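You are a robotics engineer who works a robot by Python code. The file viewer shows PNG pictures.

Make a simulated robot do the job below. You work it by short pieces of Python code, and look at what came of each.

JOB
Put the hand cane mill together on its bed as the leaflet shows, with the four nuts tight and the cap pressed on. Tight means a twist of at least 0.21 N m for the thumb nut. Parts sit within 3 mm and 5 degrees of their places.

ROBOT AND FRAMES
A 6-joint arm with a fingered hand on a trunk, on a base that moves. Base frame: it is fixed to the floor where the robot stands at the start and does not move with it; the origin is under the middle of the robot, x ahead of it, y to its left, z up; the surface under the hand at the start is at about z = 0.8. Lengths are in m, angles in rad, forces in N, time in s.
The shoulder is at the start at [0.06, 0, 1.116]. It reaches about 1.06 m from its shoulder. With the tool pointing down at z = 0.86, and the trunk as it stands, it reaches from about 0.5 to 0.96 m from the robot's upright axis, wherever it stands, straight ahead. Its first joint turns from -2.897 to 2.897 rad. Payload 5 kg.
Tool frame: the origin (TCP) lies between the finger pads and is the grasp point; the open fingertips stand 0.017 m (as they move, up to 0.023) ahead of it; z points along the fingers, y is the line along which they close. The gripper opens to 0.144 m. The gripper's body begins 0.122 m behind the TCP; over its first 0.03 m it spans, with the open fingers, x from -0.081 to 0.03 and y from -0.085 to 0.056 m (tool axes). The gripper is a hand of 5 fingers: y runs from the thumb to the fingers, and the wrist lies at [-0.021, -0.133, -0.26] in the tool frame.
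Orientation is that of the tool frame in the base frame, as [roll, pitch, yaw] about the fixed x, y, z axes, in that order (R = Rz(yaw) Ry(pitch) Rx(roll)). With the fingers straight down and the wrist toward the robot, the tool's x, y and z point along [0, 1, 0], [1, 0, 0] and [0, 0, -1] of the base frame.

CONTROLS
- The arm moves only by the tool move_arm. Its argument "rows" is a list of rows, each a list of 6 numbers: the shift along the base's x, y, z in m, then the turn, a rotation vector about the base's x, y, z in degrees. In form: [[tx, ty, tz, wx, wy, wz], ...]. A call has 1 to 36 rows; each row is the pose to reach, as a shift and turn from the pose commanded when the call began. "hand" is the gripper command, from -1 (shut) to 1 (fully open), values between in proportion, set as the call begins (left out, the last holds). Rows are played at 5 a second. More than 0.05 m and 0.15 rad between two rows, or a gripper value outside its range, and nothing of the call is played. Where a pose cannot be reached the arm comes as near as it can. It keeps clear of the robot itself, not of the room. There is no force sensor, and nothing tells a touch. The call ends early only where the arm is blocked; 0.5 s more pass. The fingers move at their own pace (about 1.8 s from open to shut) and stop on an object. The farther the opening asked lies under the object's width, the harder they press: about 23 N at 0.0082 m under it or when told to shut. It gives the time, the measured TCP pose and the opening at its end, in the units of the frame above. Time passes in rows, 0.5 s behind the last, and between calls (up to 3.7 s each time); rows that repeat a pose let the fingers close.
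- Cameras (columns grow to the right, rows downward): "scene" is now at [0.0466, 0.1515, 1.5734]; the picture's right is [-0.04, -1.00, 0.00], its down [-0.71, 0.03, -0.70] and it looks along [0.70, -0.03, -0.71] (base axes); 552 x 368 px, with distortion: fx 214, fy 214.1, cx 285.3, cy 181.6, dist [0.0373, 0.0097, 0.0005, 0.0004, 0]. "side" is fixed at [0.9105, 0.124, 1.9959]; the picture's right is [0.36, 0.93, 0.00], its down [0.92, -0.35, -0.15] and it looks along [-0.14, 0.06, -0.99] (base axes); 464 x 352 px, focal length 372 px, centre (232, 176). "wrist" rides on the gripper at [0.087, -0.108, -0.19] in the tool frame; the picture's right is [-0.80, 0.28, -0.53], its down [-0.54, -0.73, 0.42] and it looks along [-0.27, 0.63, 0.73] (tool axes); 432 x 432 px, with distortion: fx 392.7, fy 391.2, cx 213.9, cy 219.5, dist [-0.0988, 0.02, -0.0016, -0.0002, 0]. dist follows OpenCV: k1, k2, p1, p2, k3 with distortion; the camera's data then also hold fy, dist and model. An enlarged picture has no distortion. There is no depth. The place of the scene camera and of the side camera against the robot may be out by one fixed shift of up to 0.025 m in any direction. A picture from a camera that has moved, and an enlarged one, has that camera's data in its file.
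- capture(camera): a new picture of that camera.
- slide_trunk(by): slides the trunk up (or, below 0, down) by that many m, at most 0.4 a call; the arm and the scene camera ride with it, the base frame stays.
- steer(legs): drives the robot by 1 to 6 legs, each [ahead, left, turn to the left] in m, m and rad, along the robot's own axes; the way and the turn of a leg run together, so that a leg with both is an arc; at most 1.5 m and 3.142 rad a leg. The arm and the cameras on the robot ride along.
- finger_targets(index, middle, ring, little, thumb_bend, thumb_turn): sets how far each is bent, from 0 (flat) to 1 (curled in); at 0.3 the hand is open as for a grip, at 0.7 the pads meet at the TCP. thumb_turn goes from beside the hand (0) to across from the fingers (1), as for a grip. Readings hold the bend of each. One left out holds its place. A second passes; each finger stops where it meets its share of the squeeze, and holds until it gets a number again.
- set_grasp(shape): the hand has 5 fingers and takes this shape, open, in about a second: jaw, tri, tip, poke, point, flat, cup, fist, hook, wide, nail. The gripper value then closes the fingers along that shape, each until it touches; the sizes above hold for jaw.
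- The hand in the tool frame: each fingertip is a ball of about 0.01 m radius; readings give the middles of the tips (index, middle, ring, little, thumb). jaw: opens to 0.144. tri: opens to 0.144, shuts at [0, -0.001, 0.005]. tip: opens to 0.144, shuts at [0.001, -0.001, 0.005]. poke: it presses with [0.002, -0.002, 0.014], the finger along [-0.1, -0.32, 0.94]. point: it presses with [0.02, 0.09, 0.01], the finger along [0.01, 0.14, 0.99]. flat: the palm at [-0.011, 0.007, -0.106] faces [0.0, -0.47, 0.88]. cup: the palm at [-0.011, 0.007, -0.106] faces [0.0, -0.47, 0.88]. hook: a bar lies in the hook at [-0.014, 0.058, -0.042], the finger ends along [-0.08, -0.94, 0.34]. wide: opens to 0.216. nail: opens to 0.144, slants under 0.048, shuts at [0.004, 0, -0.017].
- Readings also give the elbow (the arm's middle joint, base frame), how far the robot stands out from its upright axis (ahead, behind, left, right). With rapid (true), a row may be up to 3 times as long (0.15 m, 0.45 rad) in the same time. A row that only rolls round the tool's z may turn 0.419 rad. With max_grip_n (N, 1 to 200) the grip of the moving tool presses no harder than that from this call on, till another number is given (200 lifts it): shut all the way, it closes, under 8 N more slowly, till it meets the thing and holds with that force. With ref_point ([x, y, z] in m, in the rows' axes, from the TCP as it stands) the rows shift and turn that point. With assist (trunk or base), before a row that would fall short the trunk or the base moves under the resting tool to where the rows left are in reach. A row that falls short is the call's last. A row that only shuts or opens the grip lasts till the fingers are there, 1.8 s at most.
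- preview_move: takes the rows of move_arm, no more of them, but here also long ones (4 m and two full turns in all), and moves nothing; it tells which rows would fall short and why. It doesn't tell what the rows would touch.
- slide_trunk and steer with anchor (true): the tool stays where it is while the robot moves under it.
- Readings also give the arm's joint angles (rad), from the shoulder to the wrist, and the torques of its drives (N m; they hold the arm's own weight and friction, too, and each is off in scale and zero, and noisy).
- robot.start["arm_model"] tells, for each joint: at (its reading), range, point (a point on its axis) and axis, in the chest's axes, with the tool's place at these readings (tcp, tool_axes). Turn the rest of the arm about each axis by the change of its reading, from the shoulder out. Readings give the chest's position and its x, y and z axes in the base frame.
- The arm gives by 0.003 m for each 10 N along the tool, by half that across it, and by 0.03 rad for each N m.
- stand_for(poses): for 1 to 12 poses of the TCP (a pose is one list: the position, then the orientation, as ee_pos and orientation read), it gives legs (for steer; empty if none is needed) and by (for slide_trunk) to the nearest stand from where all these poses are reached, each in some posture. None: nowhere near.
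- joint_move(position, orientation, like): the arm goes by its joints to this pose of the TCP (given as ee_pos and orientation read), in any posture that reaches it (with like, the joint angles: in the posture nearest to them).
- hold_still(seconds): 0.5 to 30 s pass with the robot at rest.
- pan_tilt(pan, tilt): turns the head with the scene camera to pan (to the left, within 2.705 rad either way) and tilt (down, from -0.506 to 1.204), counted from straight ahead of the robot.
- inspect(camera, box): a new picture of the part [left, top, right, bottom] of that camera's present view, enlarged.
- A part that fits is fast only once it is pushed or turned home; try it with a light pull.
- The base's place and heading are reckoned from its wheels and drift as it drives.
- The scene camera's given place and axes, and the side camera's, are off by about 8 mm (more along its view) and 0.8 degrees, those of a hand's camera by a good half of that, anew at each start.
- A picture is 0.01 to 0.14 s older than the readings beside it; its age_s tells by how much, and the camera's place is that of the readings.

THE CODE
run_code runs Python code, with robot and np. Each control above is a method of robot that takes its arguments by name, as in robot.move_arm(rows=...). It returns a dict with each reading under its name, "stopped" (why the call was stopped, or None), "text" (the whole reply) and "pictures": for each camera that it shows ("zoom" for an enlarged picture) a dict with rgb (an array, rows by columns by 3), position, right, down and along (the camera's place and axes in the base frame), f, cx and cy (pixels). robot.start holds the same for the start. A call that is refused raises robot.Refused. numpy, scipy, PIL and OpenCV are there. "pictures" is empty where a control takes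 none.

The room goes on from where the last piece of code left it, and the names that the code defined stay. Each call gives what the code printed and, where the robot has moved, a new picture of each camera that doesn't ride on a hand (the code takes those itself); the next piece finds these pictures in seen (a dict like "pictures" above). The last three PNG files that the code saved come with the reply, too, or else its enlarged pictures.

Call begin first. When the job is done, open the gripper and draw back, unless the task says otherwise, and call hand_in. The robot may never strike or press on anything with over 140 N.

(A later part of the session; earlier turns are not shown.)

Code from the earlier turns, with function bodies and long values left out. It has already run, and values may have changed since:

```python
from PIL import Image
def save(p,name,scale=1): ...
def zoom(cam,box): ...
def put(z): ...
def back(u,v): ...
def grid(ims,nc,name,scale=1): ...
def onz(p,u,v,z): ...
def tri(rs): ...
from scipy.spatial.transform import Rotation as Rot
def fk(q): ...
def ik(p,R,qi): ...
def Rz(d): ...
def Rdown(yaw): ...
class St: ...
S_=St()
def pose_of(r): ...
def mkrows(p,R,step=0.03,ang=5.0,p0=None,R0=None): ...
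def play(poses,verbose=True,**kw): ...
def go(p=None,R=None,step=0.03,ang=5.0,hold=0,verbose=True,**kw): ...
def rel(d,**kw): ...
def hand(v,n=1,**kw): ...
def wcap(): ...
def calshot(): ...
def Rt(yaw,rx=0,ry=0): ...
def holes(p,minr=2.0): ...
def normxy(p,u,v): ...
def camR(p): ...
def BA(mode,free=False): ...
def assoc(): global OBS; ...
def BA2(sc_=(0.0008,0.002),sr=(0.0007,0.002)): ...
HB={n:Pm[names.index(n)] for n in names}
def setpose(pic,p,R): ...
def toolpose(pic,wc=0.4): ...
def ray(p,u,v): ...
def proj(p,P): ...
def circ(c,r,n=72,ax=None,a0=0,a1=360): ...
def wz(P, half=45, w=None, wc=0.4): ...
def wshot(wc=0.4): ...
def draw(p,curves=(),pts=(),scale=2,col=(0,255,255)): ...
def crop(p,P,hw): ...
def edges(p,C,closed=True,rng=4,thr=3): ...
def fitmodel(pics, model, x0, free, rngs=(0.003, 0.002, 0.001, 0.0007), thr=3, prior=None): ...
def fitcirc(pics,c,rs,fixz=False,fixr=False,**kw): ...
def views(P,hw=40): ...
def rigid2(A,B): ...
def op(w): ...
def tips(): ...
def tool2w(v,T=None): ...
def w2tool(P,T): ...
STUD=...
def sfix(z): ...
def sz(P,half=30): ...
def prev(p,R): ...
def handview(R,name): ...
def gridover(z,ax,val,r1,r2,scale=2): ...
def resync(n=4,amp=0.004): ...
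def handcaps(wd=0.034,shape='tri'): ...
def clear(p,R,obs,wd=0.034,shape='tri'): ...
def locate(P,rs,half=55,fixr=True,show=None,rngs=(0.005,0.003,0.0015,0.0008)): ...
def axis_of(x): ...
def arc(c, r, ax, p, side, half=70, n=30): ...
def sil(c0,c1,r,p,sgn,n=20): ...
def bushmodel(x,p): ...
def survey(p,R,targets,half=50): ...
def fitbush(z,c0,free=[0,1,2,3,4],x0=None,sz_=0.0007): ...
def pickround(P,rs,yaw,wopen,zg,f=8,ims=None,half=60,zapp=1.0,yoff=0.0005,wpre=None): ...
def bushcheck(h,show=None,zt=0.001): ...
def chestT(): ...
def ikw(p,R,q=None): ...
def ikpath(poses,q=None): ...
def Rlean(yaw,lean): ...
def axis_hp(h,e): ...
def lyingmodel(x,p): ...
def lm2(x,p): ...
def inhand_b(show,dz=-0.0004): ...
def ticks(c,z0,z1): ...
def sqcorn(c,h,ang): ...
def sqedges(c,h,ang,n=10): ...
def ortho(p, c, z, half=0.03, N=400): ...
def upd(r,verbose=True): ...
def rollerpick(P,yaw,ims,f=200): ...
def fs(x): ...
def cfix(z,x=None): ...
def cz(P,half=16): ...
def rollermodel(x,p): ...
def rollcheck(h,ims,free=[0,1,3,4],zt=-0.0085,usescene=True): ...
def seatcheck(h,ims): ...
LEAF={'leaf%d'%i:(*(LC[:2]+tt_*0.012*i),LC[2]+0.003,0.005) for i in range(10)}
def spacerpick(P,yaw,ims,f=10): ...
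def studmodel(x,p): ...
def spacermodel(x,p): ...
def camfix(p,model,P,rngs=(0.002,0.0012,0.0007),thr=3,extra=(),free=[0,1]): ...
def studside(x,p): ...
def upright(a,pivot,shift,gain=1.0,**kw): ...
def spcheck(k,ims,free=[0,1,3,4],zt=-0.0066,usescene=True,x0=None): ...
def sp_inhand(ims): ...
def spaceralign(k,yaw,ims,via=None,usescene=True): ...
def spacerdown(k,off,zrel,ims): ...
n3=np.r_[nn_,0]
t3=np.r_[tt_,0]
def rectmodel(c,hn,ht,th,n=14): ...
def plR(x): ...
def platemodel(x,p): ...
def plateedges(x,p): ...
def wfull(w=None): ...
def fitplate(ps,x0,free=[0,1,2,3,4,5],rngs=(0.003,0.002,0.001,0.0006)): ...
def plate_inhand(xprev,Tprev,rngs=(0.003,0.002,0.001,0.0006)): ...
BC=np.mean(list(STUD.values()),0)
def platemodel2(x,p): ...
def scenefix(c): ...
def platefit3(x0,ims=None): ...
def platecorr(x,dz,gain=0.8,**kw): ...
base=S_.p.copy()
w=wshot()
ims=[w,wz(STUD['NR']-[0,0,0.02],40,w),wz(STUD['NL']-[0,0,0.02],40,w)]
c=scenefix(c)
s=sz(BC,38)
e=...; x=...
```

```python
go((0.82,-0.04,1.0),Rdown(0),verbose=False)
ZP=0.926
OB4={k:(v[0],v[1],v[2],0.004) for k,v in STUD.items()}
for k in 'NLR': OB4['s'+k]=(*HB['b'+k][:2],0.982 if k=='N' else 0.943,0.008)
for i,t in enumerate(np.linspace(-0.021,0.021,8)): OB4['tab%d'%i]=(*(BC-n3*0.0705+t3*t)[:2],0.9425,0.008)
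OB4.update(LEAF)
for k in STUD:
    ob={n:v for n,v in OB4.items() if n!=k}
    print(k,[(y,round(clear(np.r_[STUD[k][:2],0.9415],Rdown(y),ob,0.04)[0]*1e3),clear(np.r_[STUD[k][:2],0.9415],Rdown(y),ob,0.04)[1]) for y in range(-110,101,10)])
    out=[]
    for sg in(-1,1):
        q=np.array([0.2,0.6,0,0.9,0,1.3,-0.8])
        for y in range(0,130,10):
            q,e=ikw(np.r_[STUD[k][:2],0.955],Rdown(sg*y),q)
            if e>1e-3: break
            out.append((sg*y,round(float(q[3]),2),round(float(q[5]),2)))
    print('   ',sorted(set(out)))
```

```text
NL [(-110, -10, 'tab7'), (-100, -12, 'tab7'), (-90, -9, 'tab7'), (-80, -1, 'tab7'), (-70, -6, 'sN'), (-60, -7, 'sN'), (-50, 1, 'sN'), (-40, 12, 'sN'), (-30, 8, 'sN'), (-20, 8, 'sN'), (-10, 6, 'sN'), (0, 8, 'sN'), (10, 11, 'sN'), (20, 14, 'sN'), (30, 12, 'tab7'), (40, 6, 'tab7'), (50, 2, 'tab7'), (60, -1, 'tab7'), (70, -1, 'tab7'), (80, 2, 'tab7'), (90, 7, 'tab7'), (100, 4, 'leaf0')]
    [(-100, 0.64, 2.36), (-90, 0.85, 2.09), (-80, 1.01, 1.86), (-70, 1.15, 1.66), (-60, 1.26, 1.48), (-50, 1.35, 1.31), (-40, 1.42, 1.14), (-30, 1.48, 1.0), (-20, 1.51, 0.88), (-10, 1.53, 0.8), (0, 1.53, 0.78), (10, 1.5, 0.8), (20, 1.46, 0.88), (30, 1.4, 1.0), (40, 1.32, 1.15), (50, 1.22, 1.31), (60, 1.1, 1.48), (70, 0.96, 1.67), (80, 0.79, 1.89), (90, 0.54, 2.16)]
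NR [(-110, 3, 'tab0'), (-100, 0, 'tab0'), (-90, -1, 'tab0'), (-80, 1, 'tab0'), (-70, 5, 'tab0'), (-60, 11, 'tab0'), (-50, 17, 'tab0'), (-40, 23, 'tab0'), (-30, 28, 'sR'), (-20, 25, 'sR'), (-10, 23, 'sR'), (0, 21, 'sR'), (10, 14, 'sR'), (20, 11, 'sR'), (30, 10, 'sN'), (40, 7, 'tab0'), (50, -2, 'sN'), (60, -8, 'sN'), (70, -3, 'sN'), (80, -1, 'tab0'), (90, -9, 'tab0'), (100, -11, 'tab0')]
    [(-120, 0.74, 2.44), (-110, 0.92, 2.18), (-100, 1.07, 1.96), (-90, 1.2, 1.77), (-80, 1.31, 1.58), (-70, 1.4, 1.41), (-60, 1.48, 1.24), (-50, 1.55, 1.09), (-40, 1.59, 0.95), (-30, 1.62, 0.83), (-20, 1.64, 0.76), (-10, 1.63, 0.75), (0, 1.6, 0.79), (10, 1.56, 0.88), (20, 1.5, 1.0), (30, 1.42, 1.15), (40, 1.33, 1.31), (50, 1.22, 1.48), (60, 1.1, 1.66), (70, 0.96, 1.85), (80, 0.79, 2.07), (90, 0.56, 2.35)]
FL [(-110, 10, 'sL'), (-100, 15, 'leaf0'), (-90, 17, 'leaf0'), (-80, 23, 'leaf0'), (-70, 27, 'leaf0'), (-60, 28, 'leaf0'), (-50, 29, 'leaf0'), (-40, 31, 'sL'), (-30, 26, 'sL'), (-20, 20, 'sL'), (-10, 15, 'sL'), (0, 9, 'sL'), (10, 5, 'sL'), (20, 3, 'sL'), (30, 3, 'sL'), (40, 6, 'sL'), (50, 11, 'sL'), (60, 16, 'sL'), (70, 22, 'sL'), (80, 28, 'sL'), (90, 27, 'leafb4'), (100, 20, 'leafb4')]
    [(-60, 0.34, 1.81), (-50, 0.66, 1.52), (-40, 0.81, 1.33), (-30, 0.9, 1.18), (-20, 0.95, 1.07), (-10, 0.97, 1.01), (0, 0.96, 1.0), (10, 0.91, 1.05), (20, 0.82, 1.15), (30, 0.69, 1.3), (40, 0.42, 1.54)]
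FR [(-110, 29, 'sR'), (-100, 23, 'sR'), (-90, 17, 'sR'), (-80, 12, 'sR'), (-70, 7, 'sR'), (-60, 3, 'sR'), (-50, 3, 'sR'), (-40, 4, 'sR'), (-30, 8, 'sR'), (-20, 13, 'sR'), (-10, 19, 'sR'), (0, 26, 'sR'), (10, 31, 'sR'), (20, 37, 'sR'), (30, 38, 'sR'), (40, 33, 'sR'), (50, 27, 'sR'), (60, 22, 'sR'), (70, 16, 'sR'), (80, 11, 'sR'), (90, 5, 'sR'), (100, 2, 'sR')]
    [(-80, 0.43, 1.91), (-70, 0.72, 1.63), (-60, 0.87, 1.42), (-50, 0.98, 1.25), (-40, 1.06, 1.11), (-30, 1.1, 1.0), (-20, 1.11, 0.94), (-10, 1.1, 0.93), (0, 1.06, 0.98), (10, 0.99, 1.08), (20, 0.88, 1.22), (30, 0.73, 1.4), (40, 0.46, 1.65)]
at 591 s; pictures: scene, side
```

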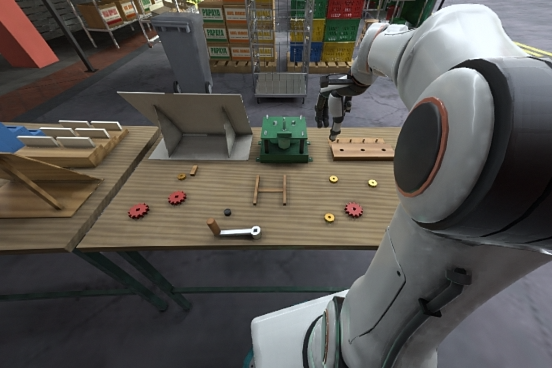

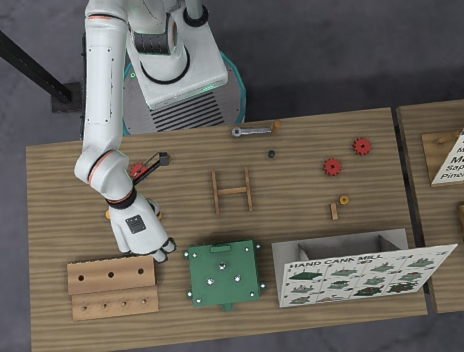

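```python
def Rn(yaw,tilt=1.8): return Rdown(yaw)@Rot.from_euler('x',-tilt,degrees=True).as_matrix()
print(Rn(0)@np.array([[0,0.022,0.0055],[0,-0.025,0.004]]).T)
ims=[];P=np.array([0.7652,-0.0724,0.8114])
go(np.r_[P[:2],0.92],Rn(-15),hand=op(0.048),verbose=False)
go(P+[0,0,0.04],hold=1,verbose=False)
P,e=locate(P,[0.0148,0.0041],show=ims)
go(P+[0,0,0.009]-S_.R@[0,0.0005,0],step=0.008,hold=1)
P,e=locate(P,[0.0148,0.0041],show=ims)
hand(op(0.038),verbose=False);print(tips())
for zz in (0.818,0.8165,0.815,0.8135):
    go(np.r_[(P-S_.R@[0,0.0005,0])[:2],zz],hold=1);print(S_.r['joint torques'])
    if S_.r['joint torques'][3]>-14: break
ims.append(wz(P,60))
grid(ims,3,'a.png',1.3)
```

```text
[[ 0.0222 -0.0249]
 [ 0.      0.    ]
 [-0.0048 -0.0048]]
locate [ 0.7659 -0.0724  0.8114  0.0148  0.0041] d mm [ 0.7 -0.   0. ] res 0.180 135
t=594.4 pos [ 0.7653 -0.072   0.8206] err mm [-0.1  0.3  0.2] deg [ 0.27 -0.08 -0.06] w 0.0465 stop None
locate [ 0.7663 -0.0729  0.8114  0.0148  0.0041] d mm [ 0.4 -0.4  0. ] res 0.167 141
[[ 0.0125  0.0279  0.0055]
 [-0.013   0.0277  0.0051]
 [-0.0005 -0.0284  0.0039]]
t=595.8 pos [ 0.7659 -0.0739  0.8188] err mm [ 0.1 -1.2  0.8] deg [ 0.53 -0.03 -0.11] w 0.0368 stop None
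[-0.73, -20.63, -0.01, -16.21, 0.49, -1.55, -0.13]
t=596.7 pos [ 0.7656 -0.074   0.8185] err mm [-0.2 -1.3  2. ] deg [ 0.53 -0.03 -0.11] w 0.0376 stop None
[-0.6, -19.16, -0.24, -14.45, 0.26, -1.35, -0.21]
t=597.3 pos [ 0.7654 -0.074   0.818 ] err mm [-0.4 -1.3  3. ] deg [ 0.43  0.05 -0.34] w 0.0387 stop None
[-0.03, -16.65, -0.1, -12.58, 0.0, -1.26, -0.34]
at 597 s; pictures: scene, side, a.png
```

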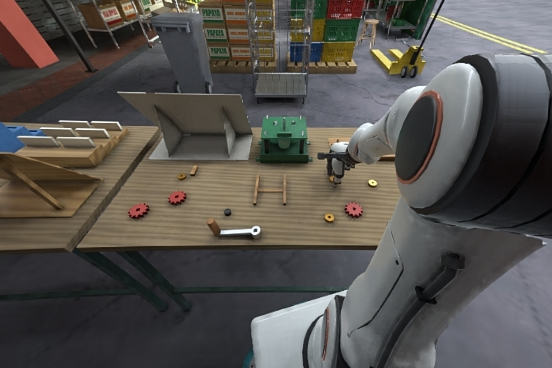

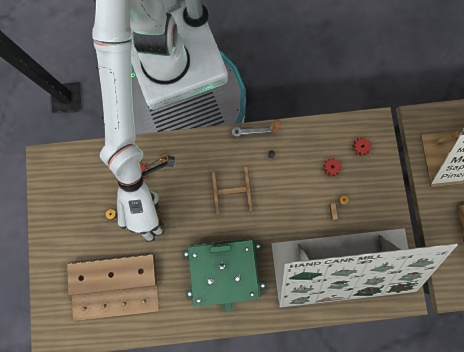

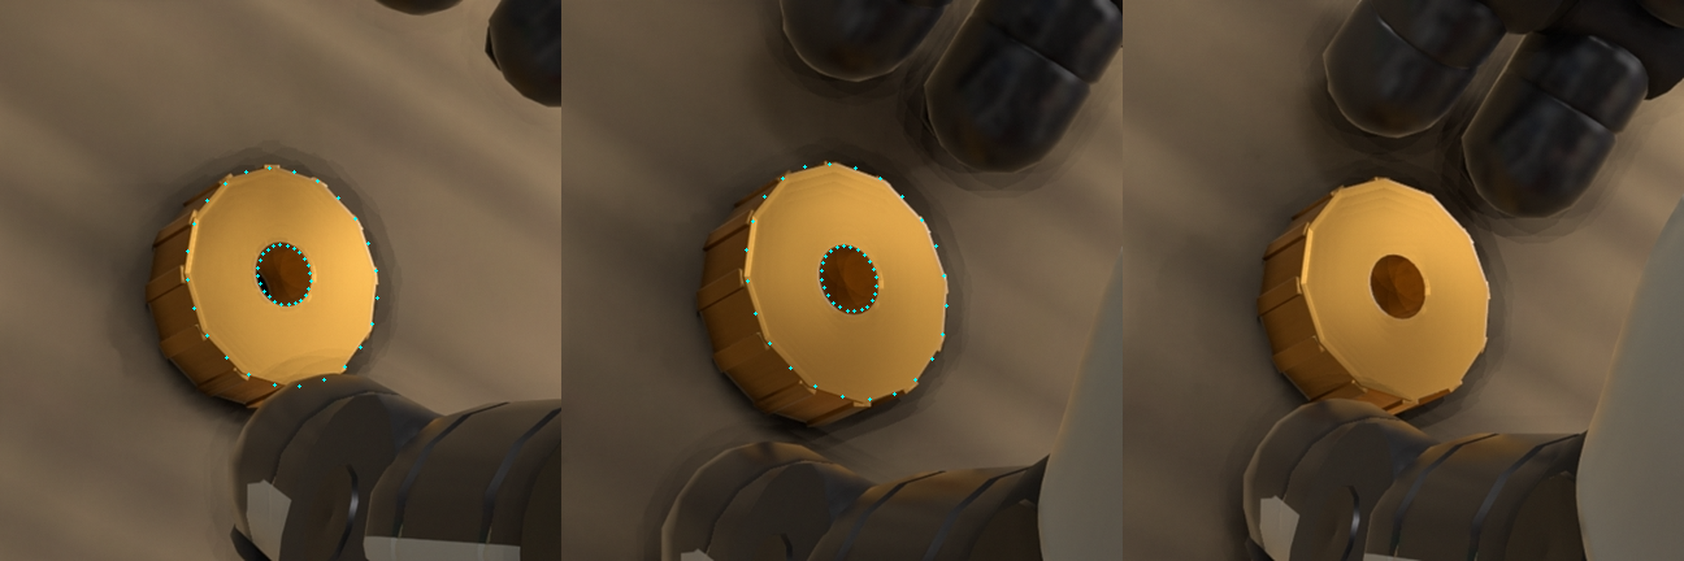

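```python
def nutmodel(x,p):
    a=axis_of(x);c=x[:3];return [(circ(c,0.0148,48,a),True),(circ(c,0.0043,24,a),True),(arc(c-a*x[5],0.0148,a,p,1,50),False)]
z=wz(P,50);x,e,n=fitmodel([z],nutmodel,np.r_[P,0,0,0.012],[0,1,5],rngs=(0.002,0.0015,0.001));print(x,e,w2tool(x[:3],z['tool']))
go(np.r_[S_.p[:2],0.8172],hold=1)
hand(-1,n=2,max_grip_n=8);print(tips(),S_.r['joint torques'])
ims=[wz(P,60)]
rel([0,0,0.016],step=0.004,hold=1);print(tips())
z=wz(tool2w([0,0,0.007]),50);x,e,n=fitmodel([z],nutmodel,np.r_[tool2w([0,0.001,0.0065],z['tool']),0,0,x[5]],[0,1,3,4],rngs=(0.002,0.0015,0.001));print(x,np.degrees(x[3:5]),e,w2tool(x[:3],z['tool']))
ims+=[draw(z,[C[::2] for C,_ in nutmodel(x,z)],scale=1),cz(tool2w([0,0,0.007]),10)]
grid(ims,3,'a.png',1.15)
```

```text
[ 0.7652 -0.0718  0.8114  0.      0.      0.0114] 0.18334243229237224 [ 0.0012 -0.0009  0.0055]
t=598.1 pos [ 0.7657 -0.0736  0.8176] err mm [-0.1 -0.9  0.4] deg [ 0.32  0.08 -0.17] w 0.0379 stop None
t=599.6 pos [ 0.7653 -0.0735  0.8174] err mm [-0.5 -0.8  0.2] deg [ 0.48  0.04 -0.17] w 0.0201 stop None
[[ 0.013   0.0176  0.0061]
 [-0.0118  0.0202  0.0045]
 [ 0.0003 -0.0228  0.0033]] [-0.8, -20.27, 0.17, -14.62, 0.46, -1.41, -0.16]
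t=601.1 pos [ 0.7657 -0.0727  0.8322] err mm [-0.1  0.  -1. ] deg [ 0.26 -0.14 -0.17] w 0.0178 stop None
[[ 0.0116  0.0144  0.0054]
 [-0.0118  0.0202  0.0045]
 [ 0.0008 -0.0184  0.0032]]
[ 0.766  -0.0719  0.8265 -0.0536 -0.1497  0.0114] [-3.0706 -8.5766] 0.25472827160528183 [ 0.0011 -0.0001  0.0065]
at 601 s; pictures: scene, side, a.png
```

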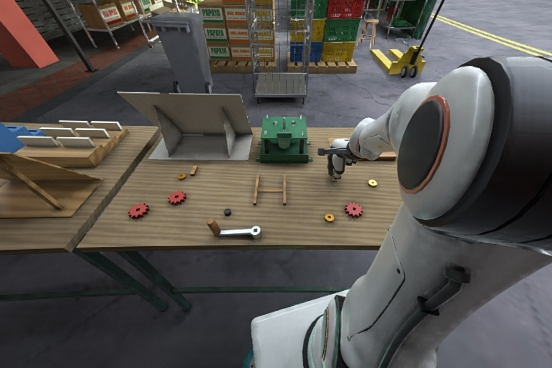

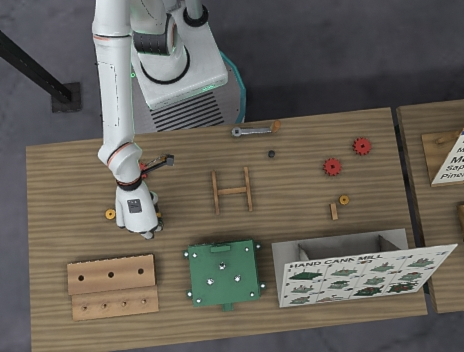

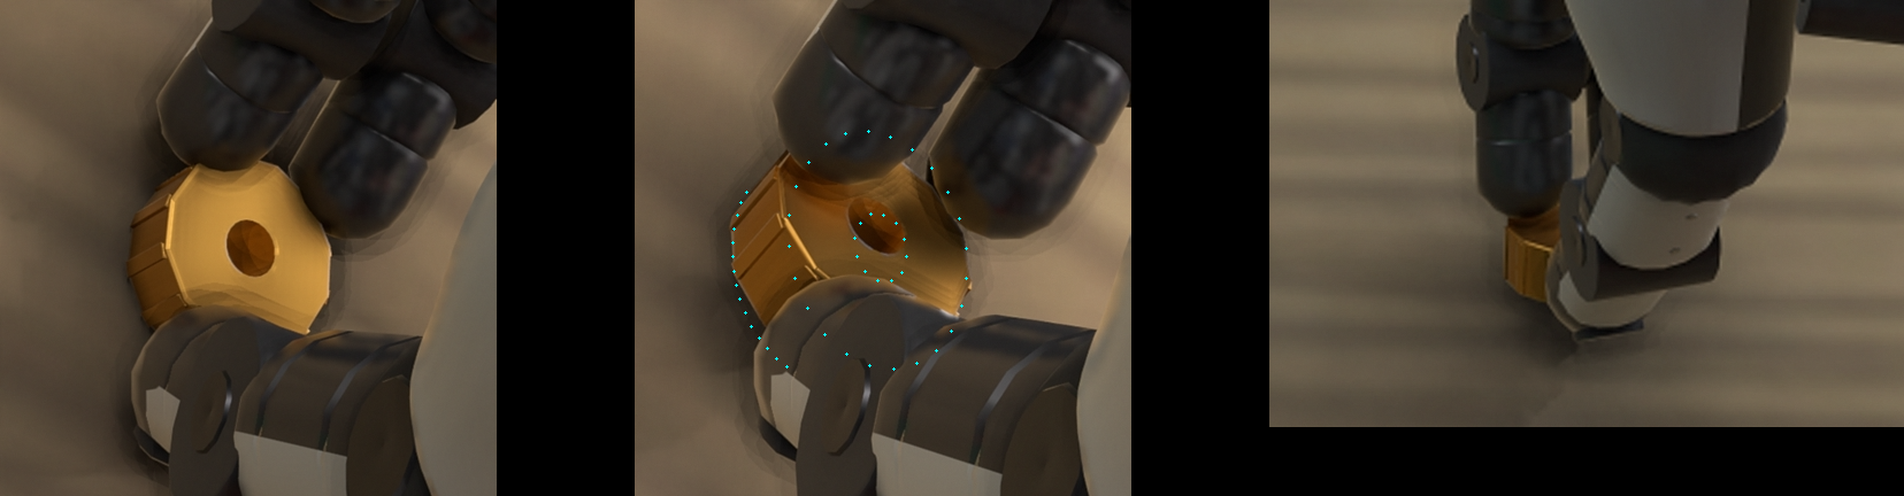

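```python
go(np.r_[S_.p[:2],0.8215],step=0.003,hold=1);print(S_.r['joint torques'])
hand(op(0.046),n=2)
ims=[wz(P,60)]
go(np.r_[S_.p[:2],0.86],Rdown(-15),step=0.01,hold=1)
P,e=locate(P,[0.0148,0.0043],show=ims)
go(np.r_[S_.p[:2],0.90],verbose=False)
r=robot.set_grasp(shape='nail')
for wd in (0.046,0.04,0.034,0.03,0.026,0.04): r=hand(op(wd),verbose=False);print(wd,r['width'],tips()[[0,2]].ravel())
go((0.84,0.06,1.2),Rdown(0),hand=op(0.03),verbose=False)
go(S_.p,Rot.from_euler('x',85,degrees=True).as_matrix()@Rdown(0),ang=8,hold=1)
z=sz(tool2w([0,0,-0.04]),36);z['tool']=(S_.p.copy(),S_.R.copy());print(S_.r['fingertips'])
Image.fromarray(gridover(z,0,0.003,np.arange(-0.07,0.071,0.01),np.arange(-0.08,0.011,0.01))).save('b.png')
go(S_.p,Rdown(0),ang=8)
grid(ims,2,'a.png',1.15)
```

```text
t=602.2 pos [ 0.7655 -0.0732  0.8252] err mm [-0.3 -0.5  3.7] deg [ 0.28 -0.27 -0.11] w 0.0178 stop None
[-0.63, -17.01, 0.13, -12.71, 0.3, -1.19, -0.25]
t=604.1 pos [ 0.7655 -0.0726  0.8226] err mm [-0.3  0.1  1.1] deg [ 0.26 -0.14 -0.23] w 0.0463 stop None
t=605.6 pos [ 0.7657 -0.0726  0.8608] err mm [-0.1  0.1  0.8] deg [ 0.23 -0.03 -0.17] w 0.0463 stop None
locate [ 0.7671 -0.0741  0.8114  0.0148  0.0043] d mm [ 0.8 -1.2  0. ] res 0.044 138
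0.046 0.0476 [ 0.0017  0.0328 -0.0154  0.0017 -0.0348 -0.0172]
0.04 0.0402 [ 0.0026  0.03   -0.0165  0.0021 -0.0319 -0.0177]
0.034 0.0343 [ 0.0028  0.028  -0.0158  0.0029 -0.0278 -0.0181]
0.03 0.0295 [ 0.0028  0.0243 -0.016   0.0033 -0.0256 -0.0186]
0.026 0.0278 [ 0.0028  0.0243 -0.016   0.0027 -0.0243 -0.0179]
0.04 0.0356 [ 0.0011  0.0299 -0.0156  0.0017 -0.0309 -0.0177]
t=623.9 pos [0.84   0.0584 1.1985] err mm [ 0.  -1.6 -1.5] deg [0.33 0.39 0.09] w 0.0306 stop None
[[0.0033, 0.0259, -0.0162], [-0.0136, -0.005, -0.067], [-0.0353, -0.0097, -0.0784], [-0.0518, -0.0124, -0.0878], [0.0029, -0.0263, -0.0178]]
t=626.5 pos [0.8394 0.0603 1.1998] err mm [-0.6  0.3 -0.2] deg [-0.17  0.21 -0.16] w 0.0306 stop None
at 626 s; pictures: scene, side, b.png, a.png
```

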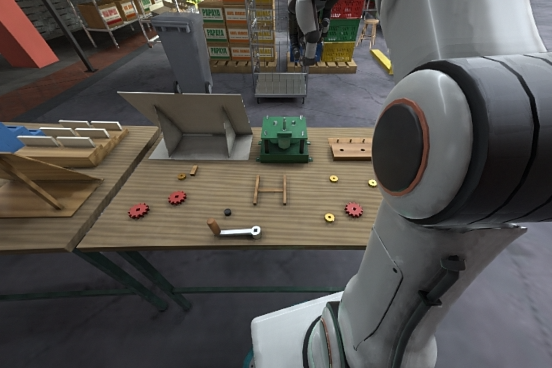

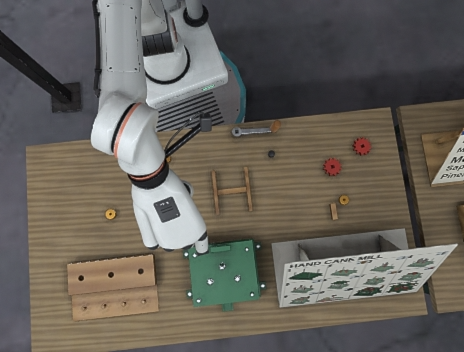

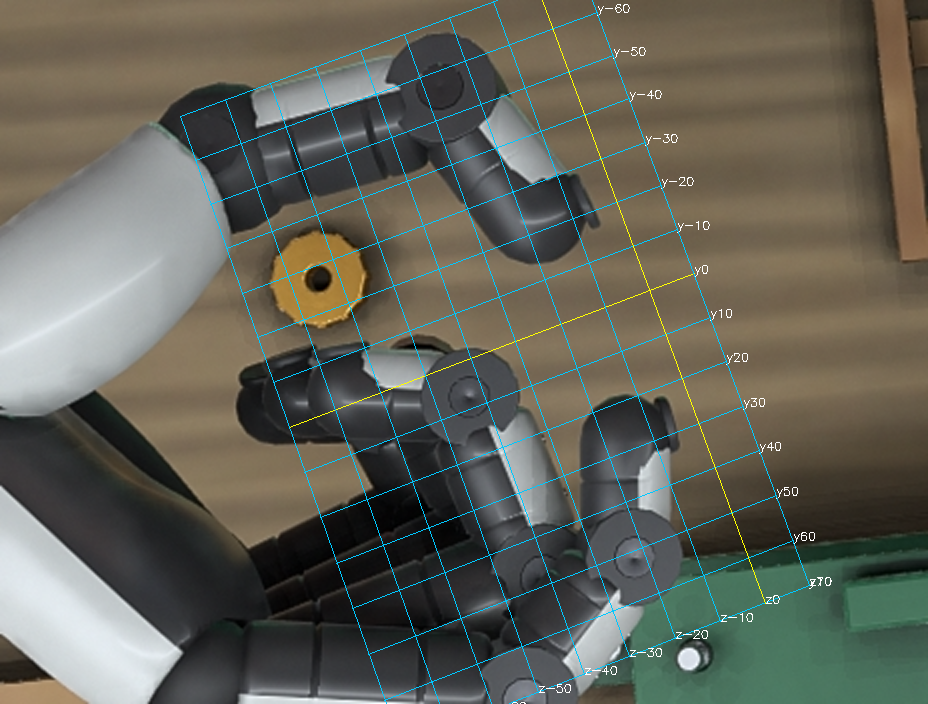

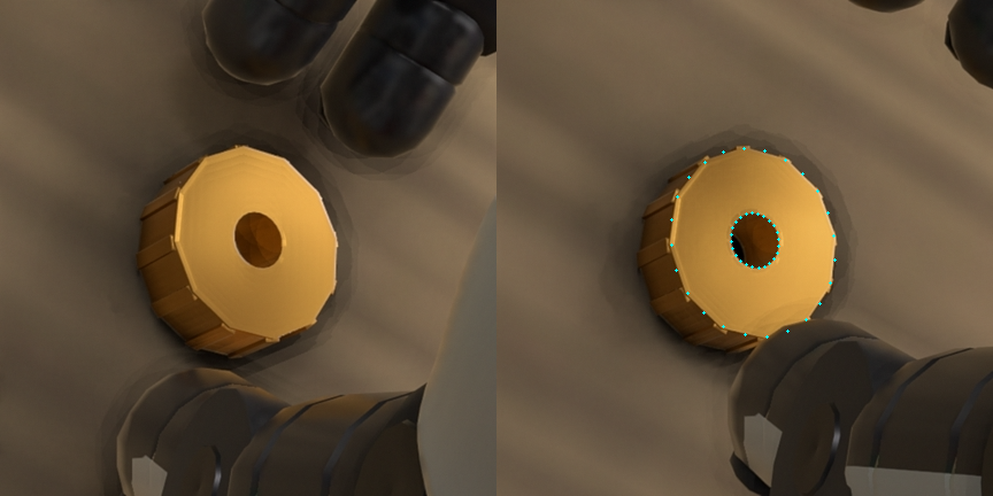

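```python
NX=0.003
def nailpick(P,yaw,ims,wopen=0.042,f=5,rs=[0.0148,0.0043],ztouch=0.796):
    P=np.array(P);R=Rdown(yaw)
    go(np.r_[P[:2],0.90]-R@[NX,0,0],R,hand=op(wopen),verbose=False)
    go(np.r_[P[:2],0.84]-R@[NX,0,0],step=0.02,hold=1,verbose=False)
    P,e=locate(P,rs,show=None)
    go(np.r_[P[:2],0.803]-R@[NX,-0.0005,0],step=0.008,hold=1);t0=S_.r['joint torques'];print(t0)
    P2,e=locate(P,rs,show=ims);assert np.linalg.norm(P2-P)<0.003
    for zz in np.arange(ztouch+0.002,ztouch-0.0051,-0.0012):
        go(np.r_[S_.p[:2],zz],hold=1,verbose=False);tq=S_.r['joint torques'];print(round(zz,4),S_.r['ee_pos'][2],tq[1],tq[3])
        if tq[3]-t0[3]>1.0: break
    hand(-1,n=2,max_grip_n=f);print(tips()[[0,2]])
    ims.append(wz(P,60))
    rel([0,0,0.016],step=0.004,hold=1);print(tips()[[0,2]])
    return P
go((0.78,-0.05,1.0),Rdown(-10),verbose=False)
ims=[];nailpick(P,-15,ims)
def nut_inhand(ims,zt=-0.016):
    z=wz(tool2w([NX,0,-0.012]),50);x,e,n=fitmodel([z],nutmodel,np.r_[tool2w([NX,0,zt],z['tool']),0,0,0.012],[0,1,3,4],rngs=(0.003,0.002,0.0015,0.001));print('nut tilt',np.round(np.degrees(x[3:5]),1),round(e,3),'top in tool',np.round(w2tool(x[:3],z['tool'])*1e3,1))
    ims.append(draw(z,[C[::2] for C,_ in nutmodel(x,z)],scale=1));return x,z
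x,z=nut_inhand(ims);ims.append(cz(tool2w([0,0,-0.01]),10))
grid(ims,2,'a.png',1.4)
```

```text
locate [ 0.7678 -0.0744  0.8114  0.0148  0.0043] d mm [ 0.7 -0.3  0. ] res 0.054 132
t=632.3 pos [ 0.7661 -0.0782  0.8035] err mm [-1.4 -0.7  0.5] deg [ 0.23  0.21 -0.29] w 0.0411 stop None
[-0.4, -22.68, 0.16, -15.16, 0.51, -1.5, -0.2]
locate [ 0.7667 -0.0735  0.8114  0.0148  0.0043] d mm [-1.1  0.9  0. ] res 0.138 132
0.798 0.7976 -22.51 -15.22
0.7968 0.797 -21.79 -15.5
0.7956 0.7959 -22.88 -15.04
0.7944 0.7942 -22.35 -14.28
0.7932 0.7938 -21.14 -13.42
t=637.2 pos [ 0.7677 -0.0783  0.7945] err mm [ 0.2 -0.8  1.3] deg [-0.01 -0.03 -0.34] w 0.0239 stop None
[[ 0.0037  0.0211 -0.0177]
 [ 0.0031 -0.0251 -0.0183]]
t=638.7 pos [ 0.7663 -0.0762  0.8085] err mm [-1.2  1.3 -0.7] deg [-0.06 -0.02 -0.34] w 0.0238 stop None
[[ 0.0047  0.0207 -0.0167]
 [ 0.0031 -0.0251 -0.0183]]
nut tilt [ 0.7 -2.9] 0.219 top in tool [  2.6  -0.3 -16. ]
at 639 s; pictures: scene, side, a.png
```

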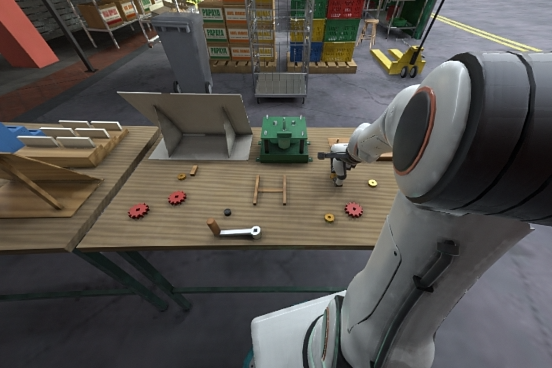

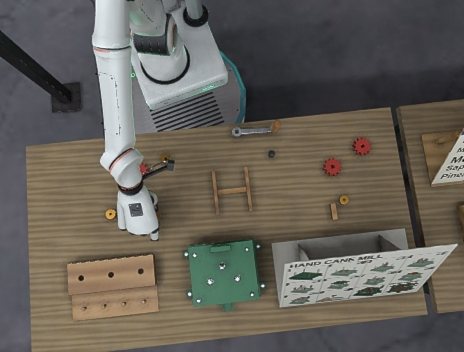

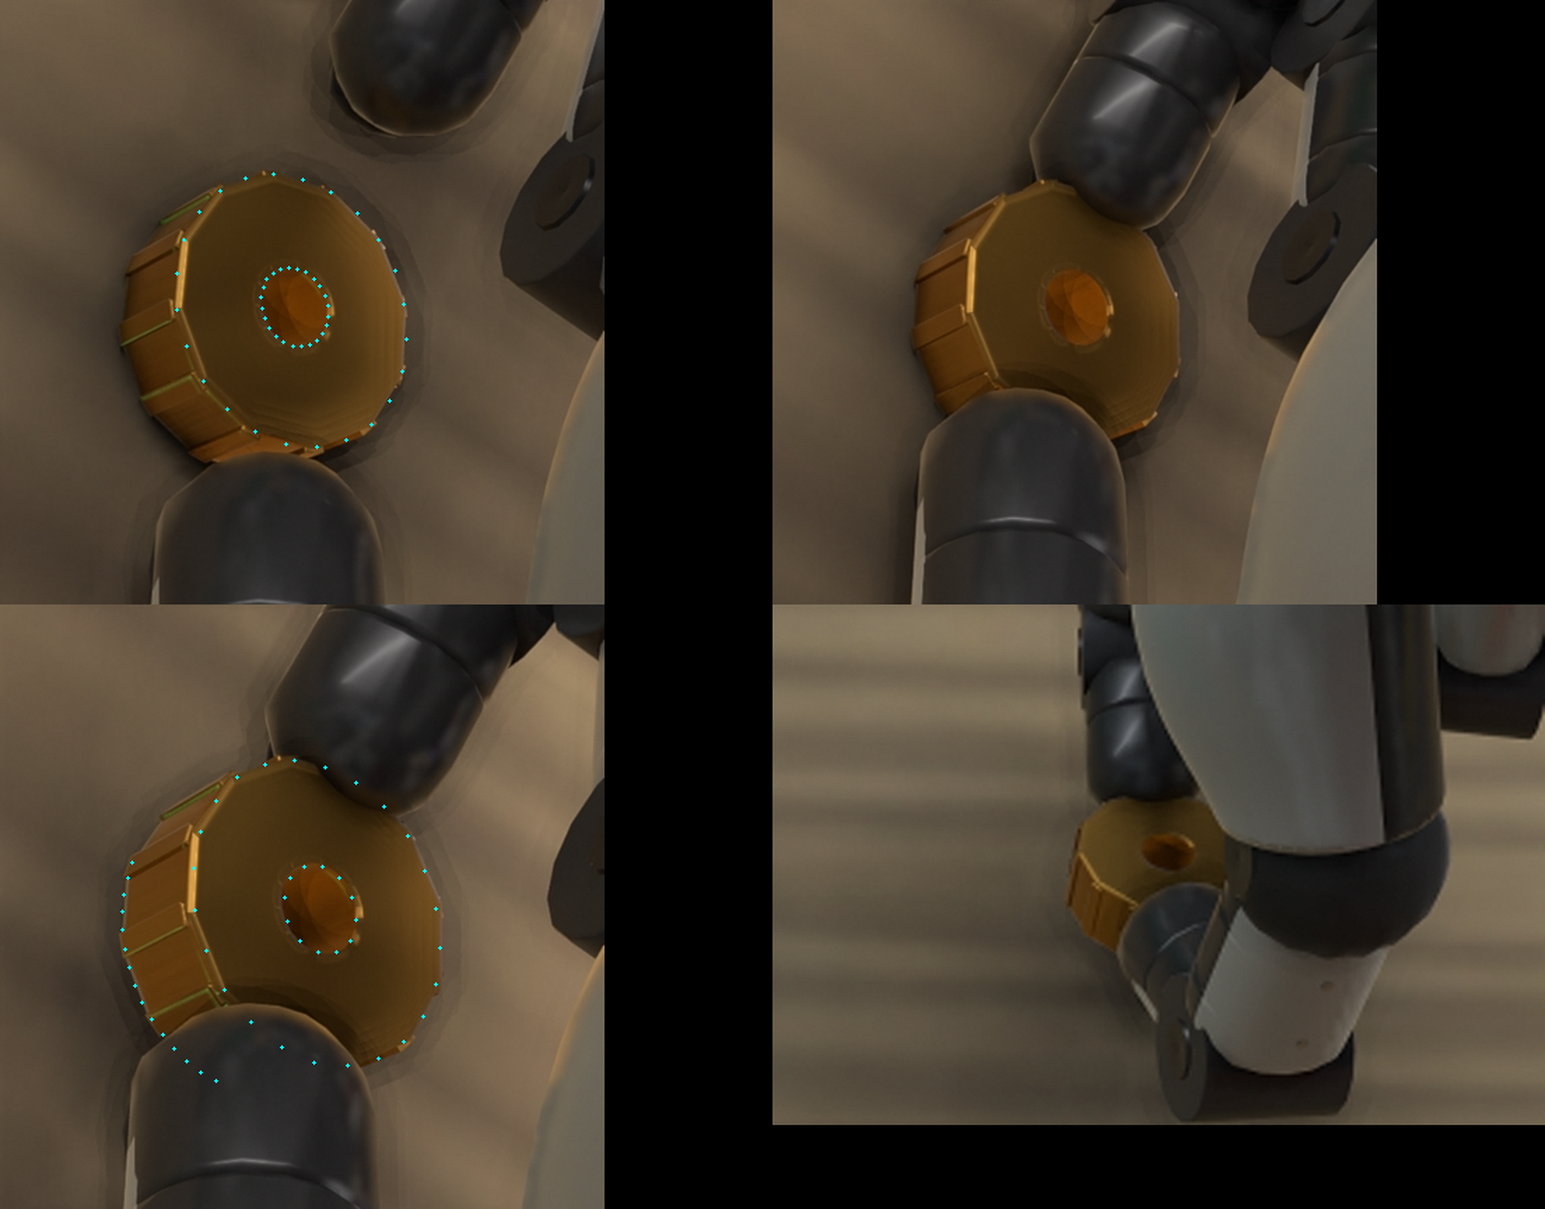

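```python
_handcaps=handcaps
def handcaps(wd=0.034,shape='tri'):
    if shape!='nail': return _handcaps(wd,shape)
    d=(wd-0.03)/2;C=[]
    def chain(pts,rs):
        for a,b,r in zip(pts[:-1],pts[1:],rs): C.append((np.array(a),np.array(b),r))
    chain([(0.015,0.044,-0.111),(0.009,0.068+0.8*d,-0.052),(0.004,0.053+d,-0.024),(0.003,0.026+d,-0.016)],[0.014,0.013,0.012])
    chain([(-0.017,0.044,-0.111),(-0.015,0.046,-0.04),(-0.013,0.009,-0.045),(-0.012,-0.006,-0.067)],[0.014,0.013,0.011])
    chain([(-0.046,0.043,-0.113),(-0.042,0.032,-0.043),(-0.038,0,-0.049),(-0.035,-0.01,-0.08)],[0.013,0.013,0.011])
    chain([(-0.069,0.037,-0.115),(-0.064,0.025,-0.058),(-0.057,-0.003,-0.06),(-0.051,-0.012,-0.087)],[0.012,0.012,0.01])
    chain([(0.012,-0.035,-0.128),(0.008,-0.052-0.3*d,-0.09),(0.005,-0.06-0.4*d,-0.075),(0.003,-0.058-0.9*d,-0.027),(0.003,-0.026-d,-0.017)],[0.022,0.016,0.013,0.012])
    for x in (-0.065,-0.04,-0.015,0.012): chain([(x,0.035,-0.118),(x*0.7-0.005,-0.06,-0.165),(-0.021,-0.133,-0.26)],[0.018,0.04])
    chain([(0.087,-0.108,-0.195),(0.0,-0.11,-0.23)],[0.028])
    P=[];Rr=[]
    for a,b,r in C:
        n=int(np.linalg.norm(b-a)/0.004)+2;P+=list(np.linspace(a,b,n));Rr+=[r]*n
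    return np.array(P),np.array(Rr)
for k in STUD:
    ob={n:v for n,v in OB4.items() if n!=k}
    for zz in (0.932,0.922):
        print(k,zz,[(y,round(clear(np.r_[STUD[k][:2],zz]-Rdown(y)@[NX,0,0],Rdown(y),ob,0.036,'nail')[0]*1e3)) for y in range(-100,91,10)])
def nutcheck(k,ims,zt=-0.017,usescene=True):
    w=wshot();z=wz(tool2w([NX,0,-0.005]),55,w);c=cz(STUD[k]+[0,0,0.005],10);c['cam']='scene'
    top=tool2w([NX,0,zt],z['tool'])
    x,e,n=fitmodel([z],nutmodel,np.r_[top,0,0,0.012],[0,1],rngs=(0.003,0.002))
    x,e,n=fitmodel([z],nutmodel,x,[0,1,3,4],rngs=(0.0015,0.001,0.0007))
    a=axis_of(x);foot=x[:3]-a*0.012
    xs,es,ns=fitmodel([z],lambda y,p:studmodel(y,p),STUD[k],[0,1],rngs=(0.002,0.0012,0.0007))
    print('top in tool',np.round(w2tool(x[:3],z['tool'])*1e3,1),'tilt',np.round(np.degrees(x[3:5]),1),'foot-stud',np.round((foot-STUD[k])*1e3,1),round(e,3),'| stud seen',np.round((xs-STUD[k])*1e3,1),round(es,3),ns)
    for q in (z,c): ims.append(draw(q,[C[::2] for C,_ in nutmodel(x,q)+studmodel(STUD[k],q)],scale=2))
    return foot-STUD[k],x
rel([0,0,0.15],verbose=False)
R=Rdown(-5);go(np.r_[STUD['NR'][:2],0.975]-R@[NX,0,0],R,verbose=False)
go(np.r_[S_.p[:2],0.957],step=0.01,hold=1)
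ims=[];off,x=nutcheck('NR',ims);grid(ims,2,'a.png',0.9)
```

```text
NL 0.932 [(-100, 1), (-90, -7), (-80, -10), (-70, -3), (-60, 9), (-50, 11), (-40, 10), (-30, 5), (-20, 2), (-10, -4), (0, -2), (10, 2), (20, 5), (30, 10), (40, 5), (50, 1), (60, -1), (70, -1), (80, 2), (90, 5)]
NL 0.922 [(-100, -4), (-90, -7), (-80, -11), (-70, -3), (-60, 9), (-50, 7), (-40, 5), (-30, 4), (-20, -1), (-10, -10), (0, -6), (10, -1), (20, 2), (30, 7), (40, 1), (50, -7), (60, -10), (70, -10), (80, -5), (90, 3)]
NR 0.932 [(-100, -1), (-90, -1), (-80, 1), (-70, 5), (-60, 11), (-50, 17), (-40, 23), (-30, 28), (-20, 25), (-10, 17), (0, 12), (10, 10), (20, 10), (30, -2), (40, -10), (50, -7), (60, 4), (70, 1), (80, -2), (90, -2)]
NR 0.922 [(-100, -10), (-90, -10), (-80, -7), (-70, 1), (-60, 9), (-50, 16), (-40, 22), (-30, 27), (-20, 21), (-10, 13), (0, 7), (10, 6), (20, 9), (30, -2), (40, -11), (50, -7), (60, 3), (70, -6), (80, -11), (90, -11)]
FL 0.932 [(-100, 7), (-90, 10), (-80, 14), (-70, 18), (-60, 23), (-50, 25), (-40, 29), (-30, 26), (-20, 20), (-10, 13), (0, 6), (10, 2), (20, 0), (30, 0), (40, 3), (50, 10), (60, 16), (70, 23), (80, 21), (90, 12)]
FL 0.922 [(-100, 1), (-90, 4), (-80, 11), (-70, 14), (-60, 16), (-50, 18), (-40, 21), (-30, 23), (-20, 18), (-10, 11), (0, 2), (10, -6), (20, -9), (30, -9), (40, -2), (50, 6), (60, 14), (70, 22), (80, 17), (90, 12)]
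FR 0.932 [(-100, 23), (-90, 16), (-80, 10), (-70, 4), (-60, 0), (-50, 0), (-40, 2), (-30, 7), (-20, 13), (-10, 20), (0, 26), (10, 31), (20, 36), (30, 40), (40, 43), (50, 38), (60, 33), (70, 28), (80, 22), (90, 15)]
FR 0.922 [(-100, 22), (-90, 14), (-80, 6), (-70, -2), (-60, -9), (-50, -9), (-40, -6), (-30, 2), (-20, 11), (-10, 18), (0, 25), (10, 30), (20, 35), (30, 40), (40, 42), (50, 38), (60, 33), (70, 28), (80, 21), (90, 14)]
t=643.6 pos [0.9176 0.0074 0.9575] err mm [-0.8 -0.3  0.5] deg [ 0.24  0.13 -0.26] w 0.0236 stop None
top in tool [  2.9  -0.7 -17. ] tilt [ 1.5 -3.3] foot-stud [-1.6  0.7 20. ] 0.18 | stud seen [ 2.9 -3.1  0. ] 0.154 28
at 644 s; pictures: scene, side, a.png
```

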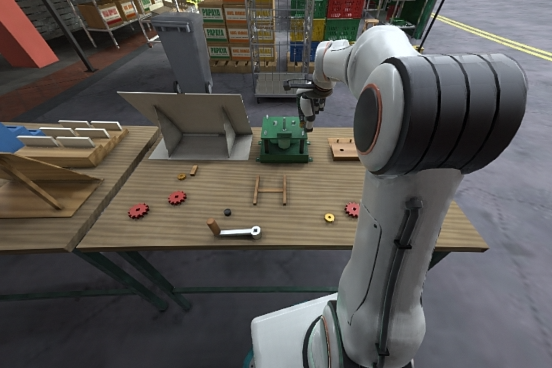

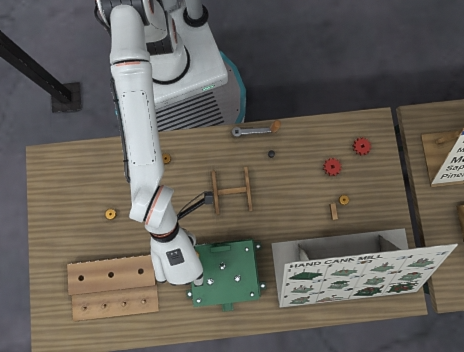

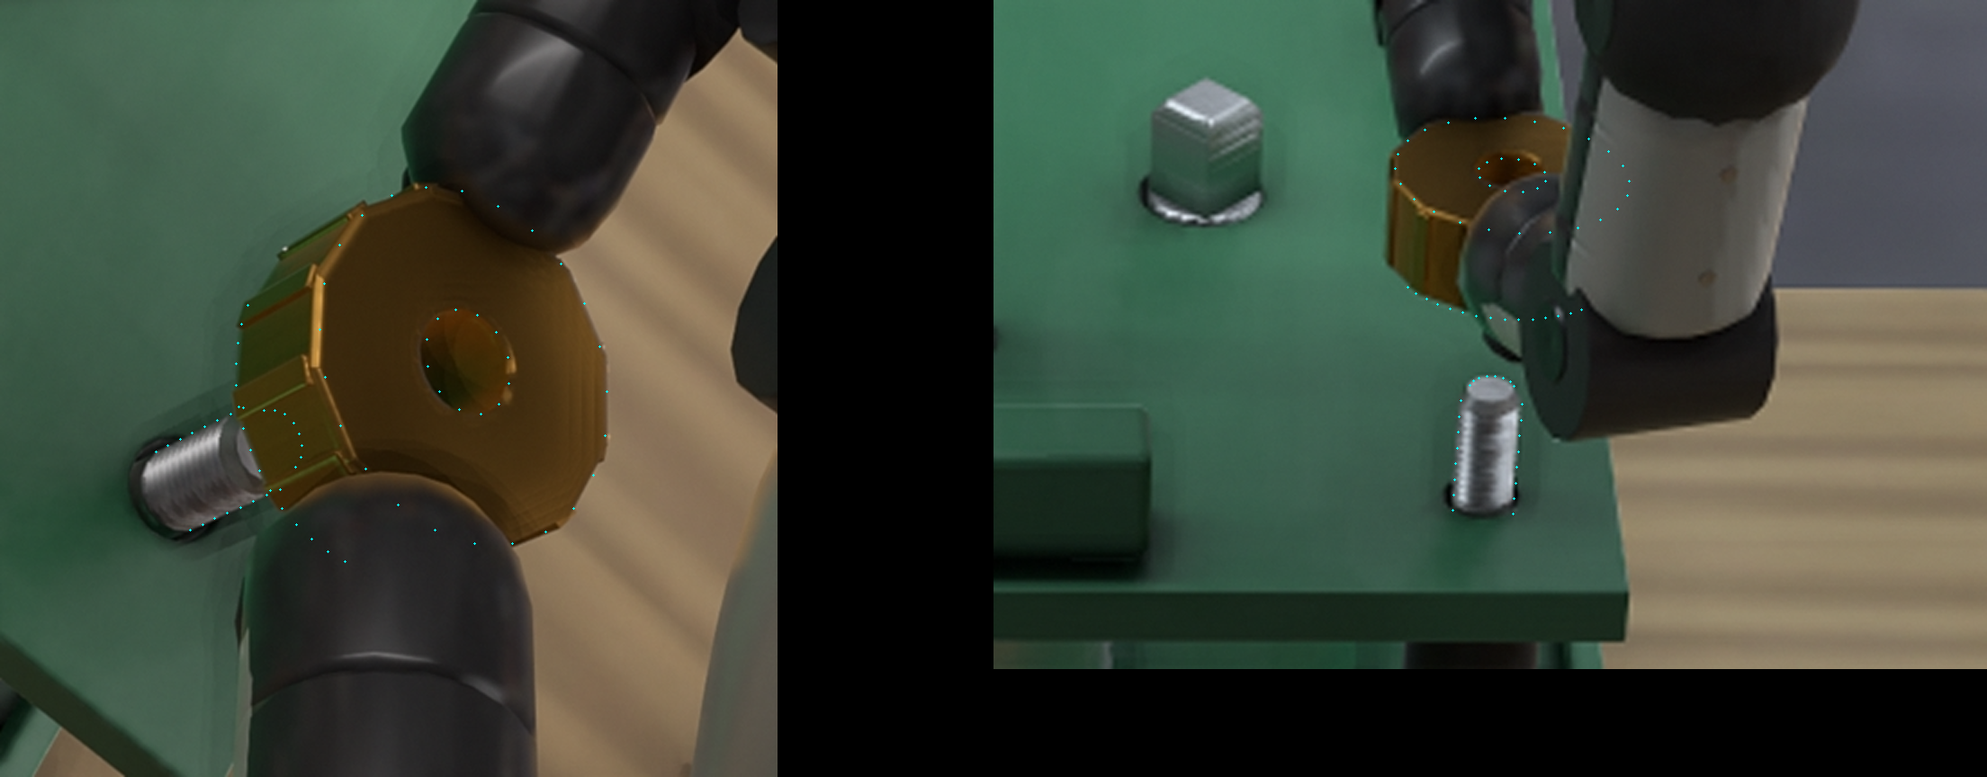

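```python
def nutcheck(k,ims,zt=-0.017):
    w=wshot();z=wz(tool2w([NX,0,-0.005]),55,w);c=cz(STUD[k]+[0,0,0.005],10);c['cam']='scene'
    top=tool2w([NX,0,zt],z['tool'])
    x,e,n=fitmodel([z],nutmodel,np.r_[top,0,0,0.012],[0,1],rngs=(0.003,0.002))
    x,e,n=fitmodel([z],nutmodel,x,[0,1,3,4],rngs=(0.0015,0.001,0.0007))
    a=axis_of(x);foot=x[:3]-a*0.012
    print('top in tool',np.round(w2tool(x[:3],z['tool'])*1e3,1),'tilt',np.round(np.degrees(x[3:5]),1),'foot-stud',np.round((foot-STUD[k])*1e3,1),round(e,3))
    for q in (z,c): ims.append(draw(q,[C[::2] for C,_ in nutmodel(x,q)+studmodel(STUD[k],q)],scale=2))
    return foot-STUD[k],x
upright(axis_of(x),STUD['NR']+off,[-off[0],-off[1],-off[2]+0.003],gain=0.8,step=0.005,ang=2,hold=1)
ims=[];off,x=nutcheck('NR',ims)
rel([-off[0]*0.7,-off[1]*0.7,-0.001],hold=1);t0=S_.r['joint torques'];print(t0)
for i in range(8):
    rel([0,0,-0.0015],hold=1,verbose=False);tq=S_.r['joint torques'];print(round(S_.p[2],4),S_.r['ee_pos'],tq[1],tq[3])
    if tq[3]-t0[3]>1.2: break
off,x=nutcheck('NR',ims);grid(ims,2,'a.png',0.8)
```

```text
t=644.9 pos [0.92   0.0071 0.9396] err mm [-0.1  0.3 -0.6] deg [ 0.31  0.08 -0.29] w 0.0236 stop None
top in tool [  3.1  -0.7 -17. ] tilt [-0.7 -1.2] foot-stud [0.7 0.2 2.3] 0.153
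t=645.4 pos [0.9203 0.0061 0.94  ] err mm [ 0.7 -0.5  0.8] deg [ 0.19  0.09 -0.29] w 0.0236 stop None
[-0.85, -28.38, -0.08, -18.55, 0.34, -1.97, -0.11]
0.9377 [0.9206, 0.0056, 0.9376] -28.25 -18.34
0.9362 [0.9191, 0.0063, 0.9355] -28.65 -18.95
0.9347 [0.92, 0.0069, 0.9346] -28.84 -18.13
0.9332 [0.9196, 0.0057, 0.9335] -28.75 -18.31
0.9317 [0.9202, 0.007, 0.9315] -28.7 -17.96
0.9302 [0.9185, 0.0066, 0.931] -29.04 -18.39
0.9287 [0.9205, 0.0056, 0.9292] -28.06 -18.16
0.9272 [0.9198, 0.0076, 0.9276] -29.31 -18.3
top in tool [  3.3  -0.8 -17. ] tilt [-2.2  0.3] foot-stud [ 0.4  0.1 -9.8] 0.15
at 650 s; pictures: scene, side, a.png
```

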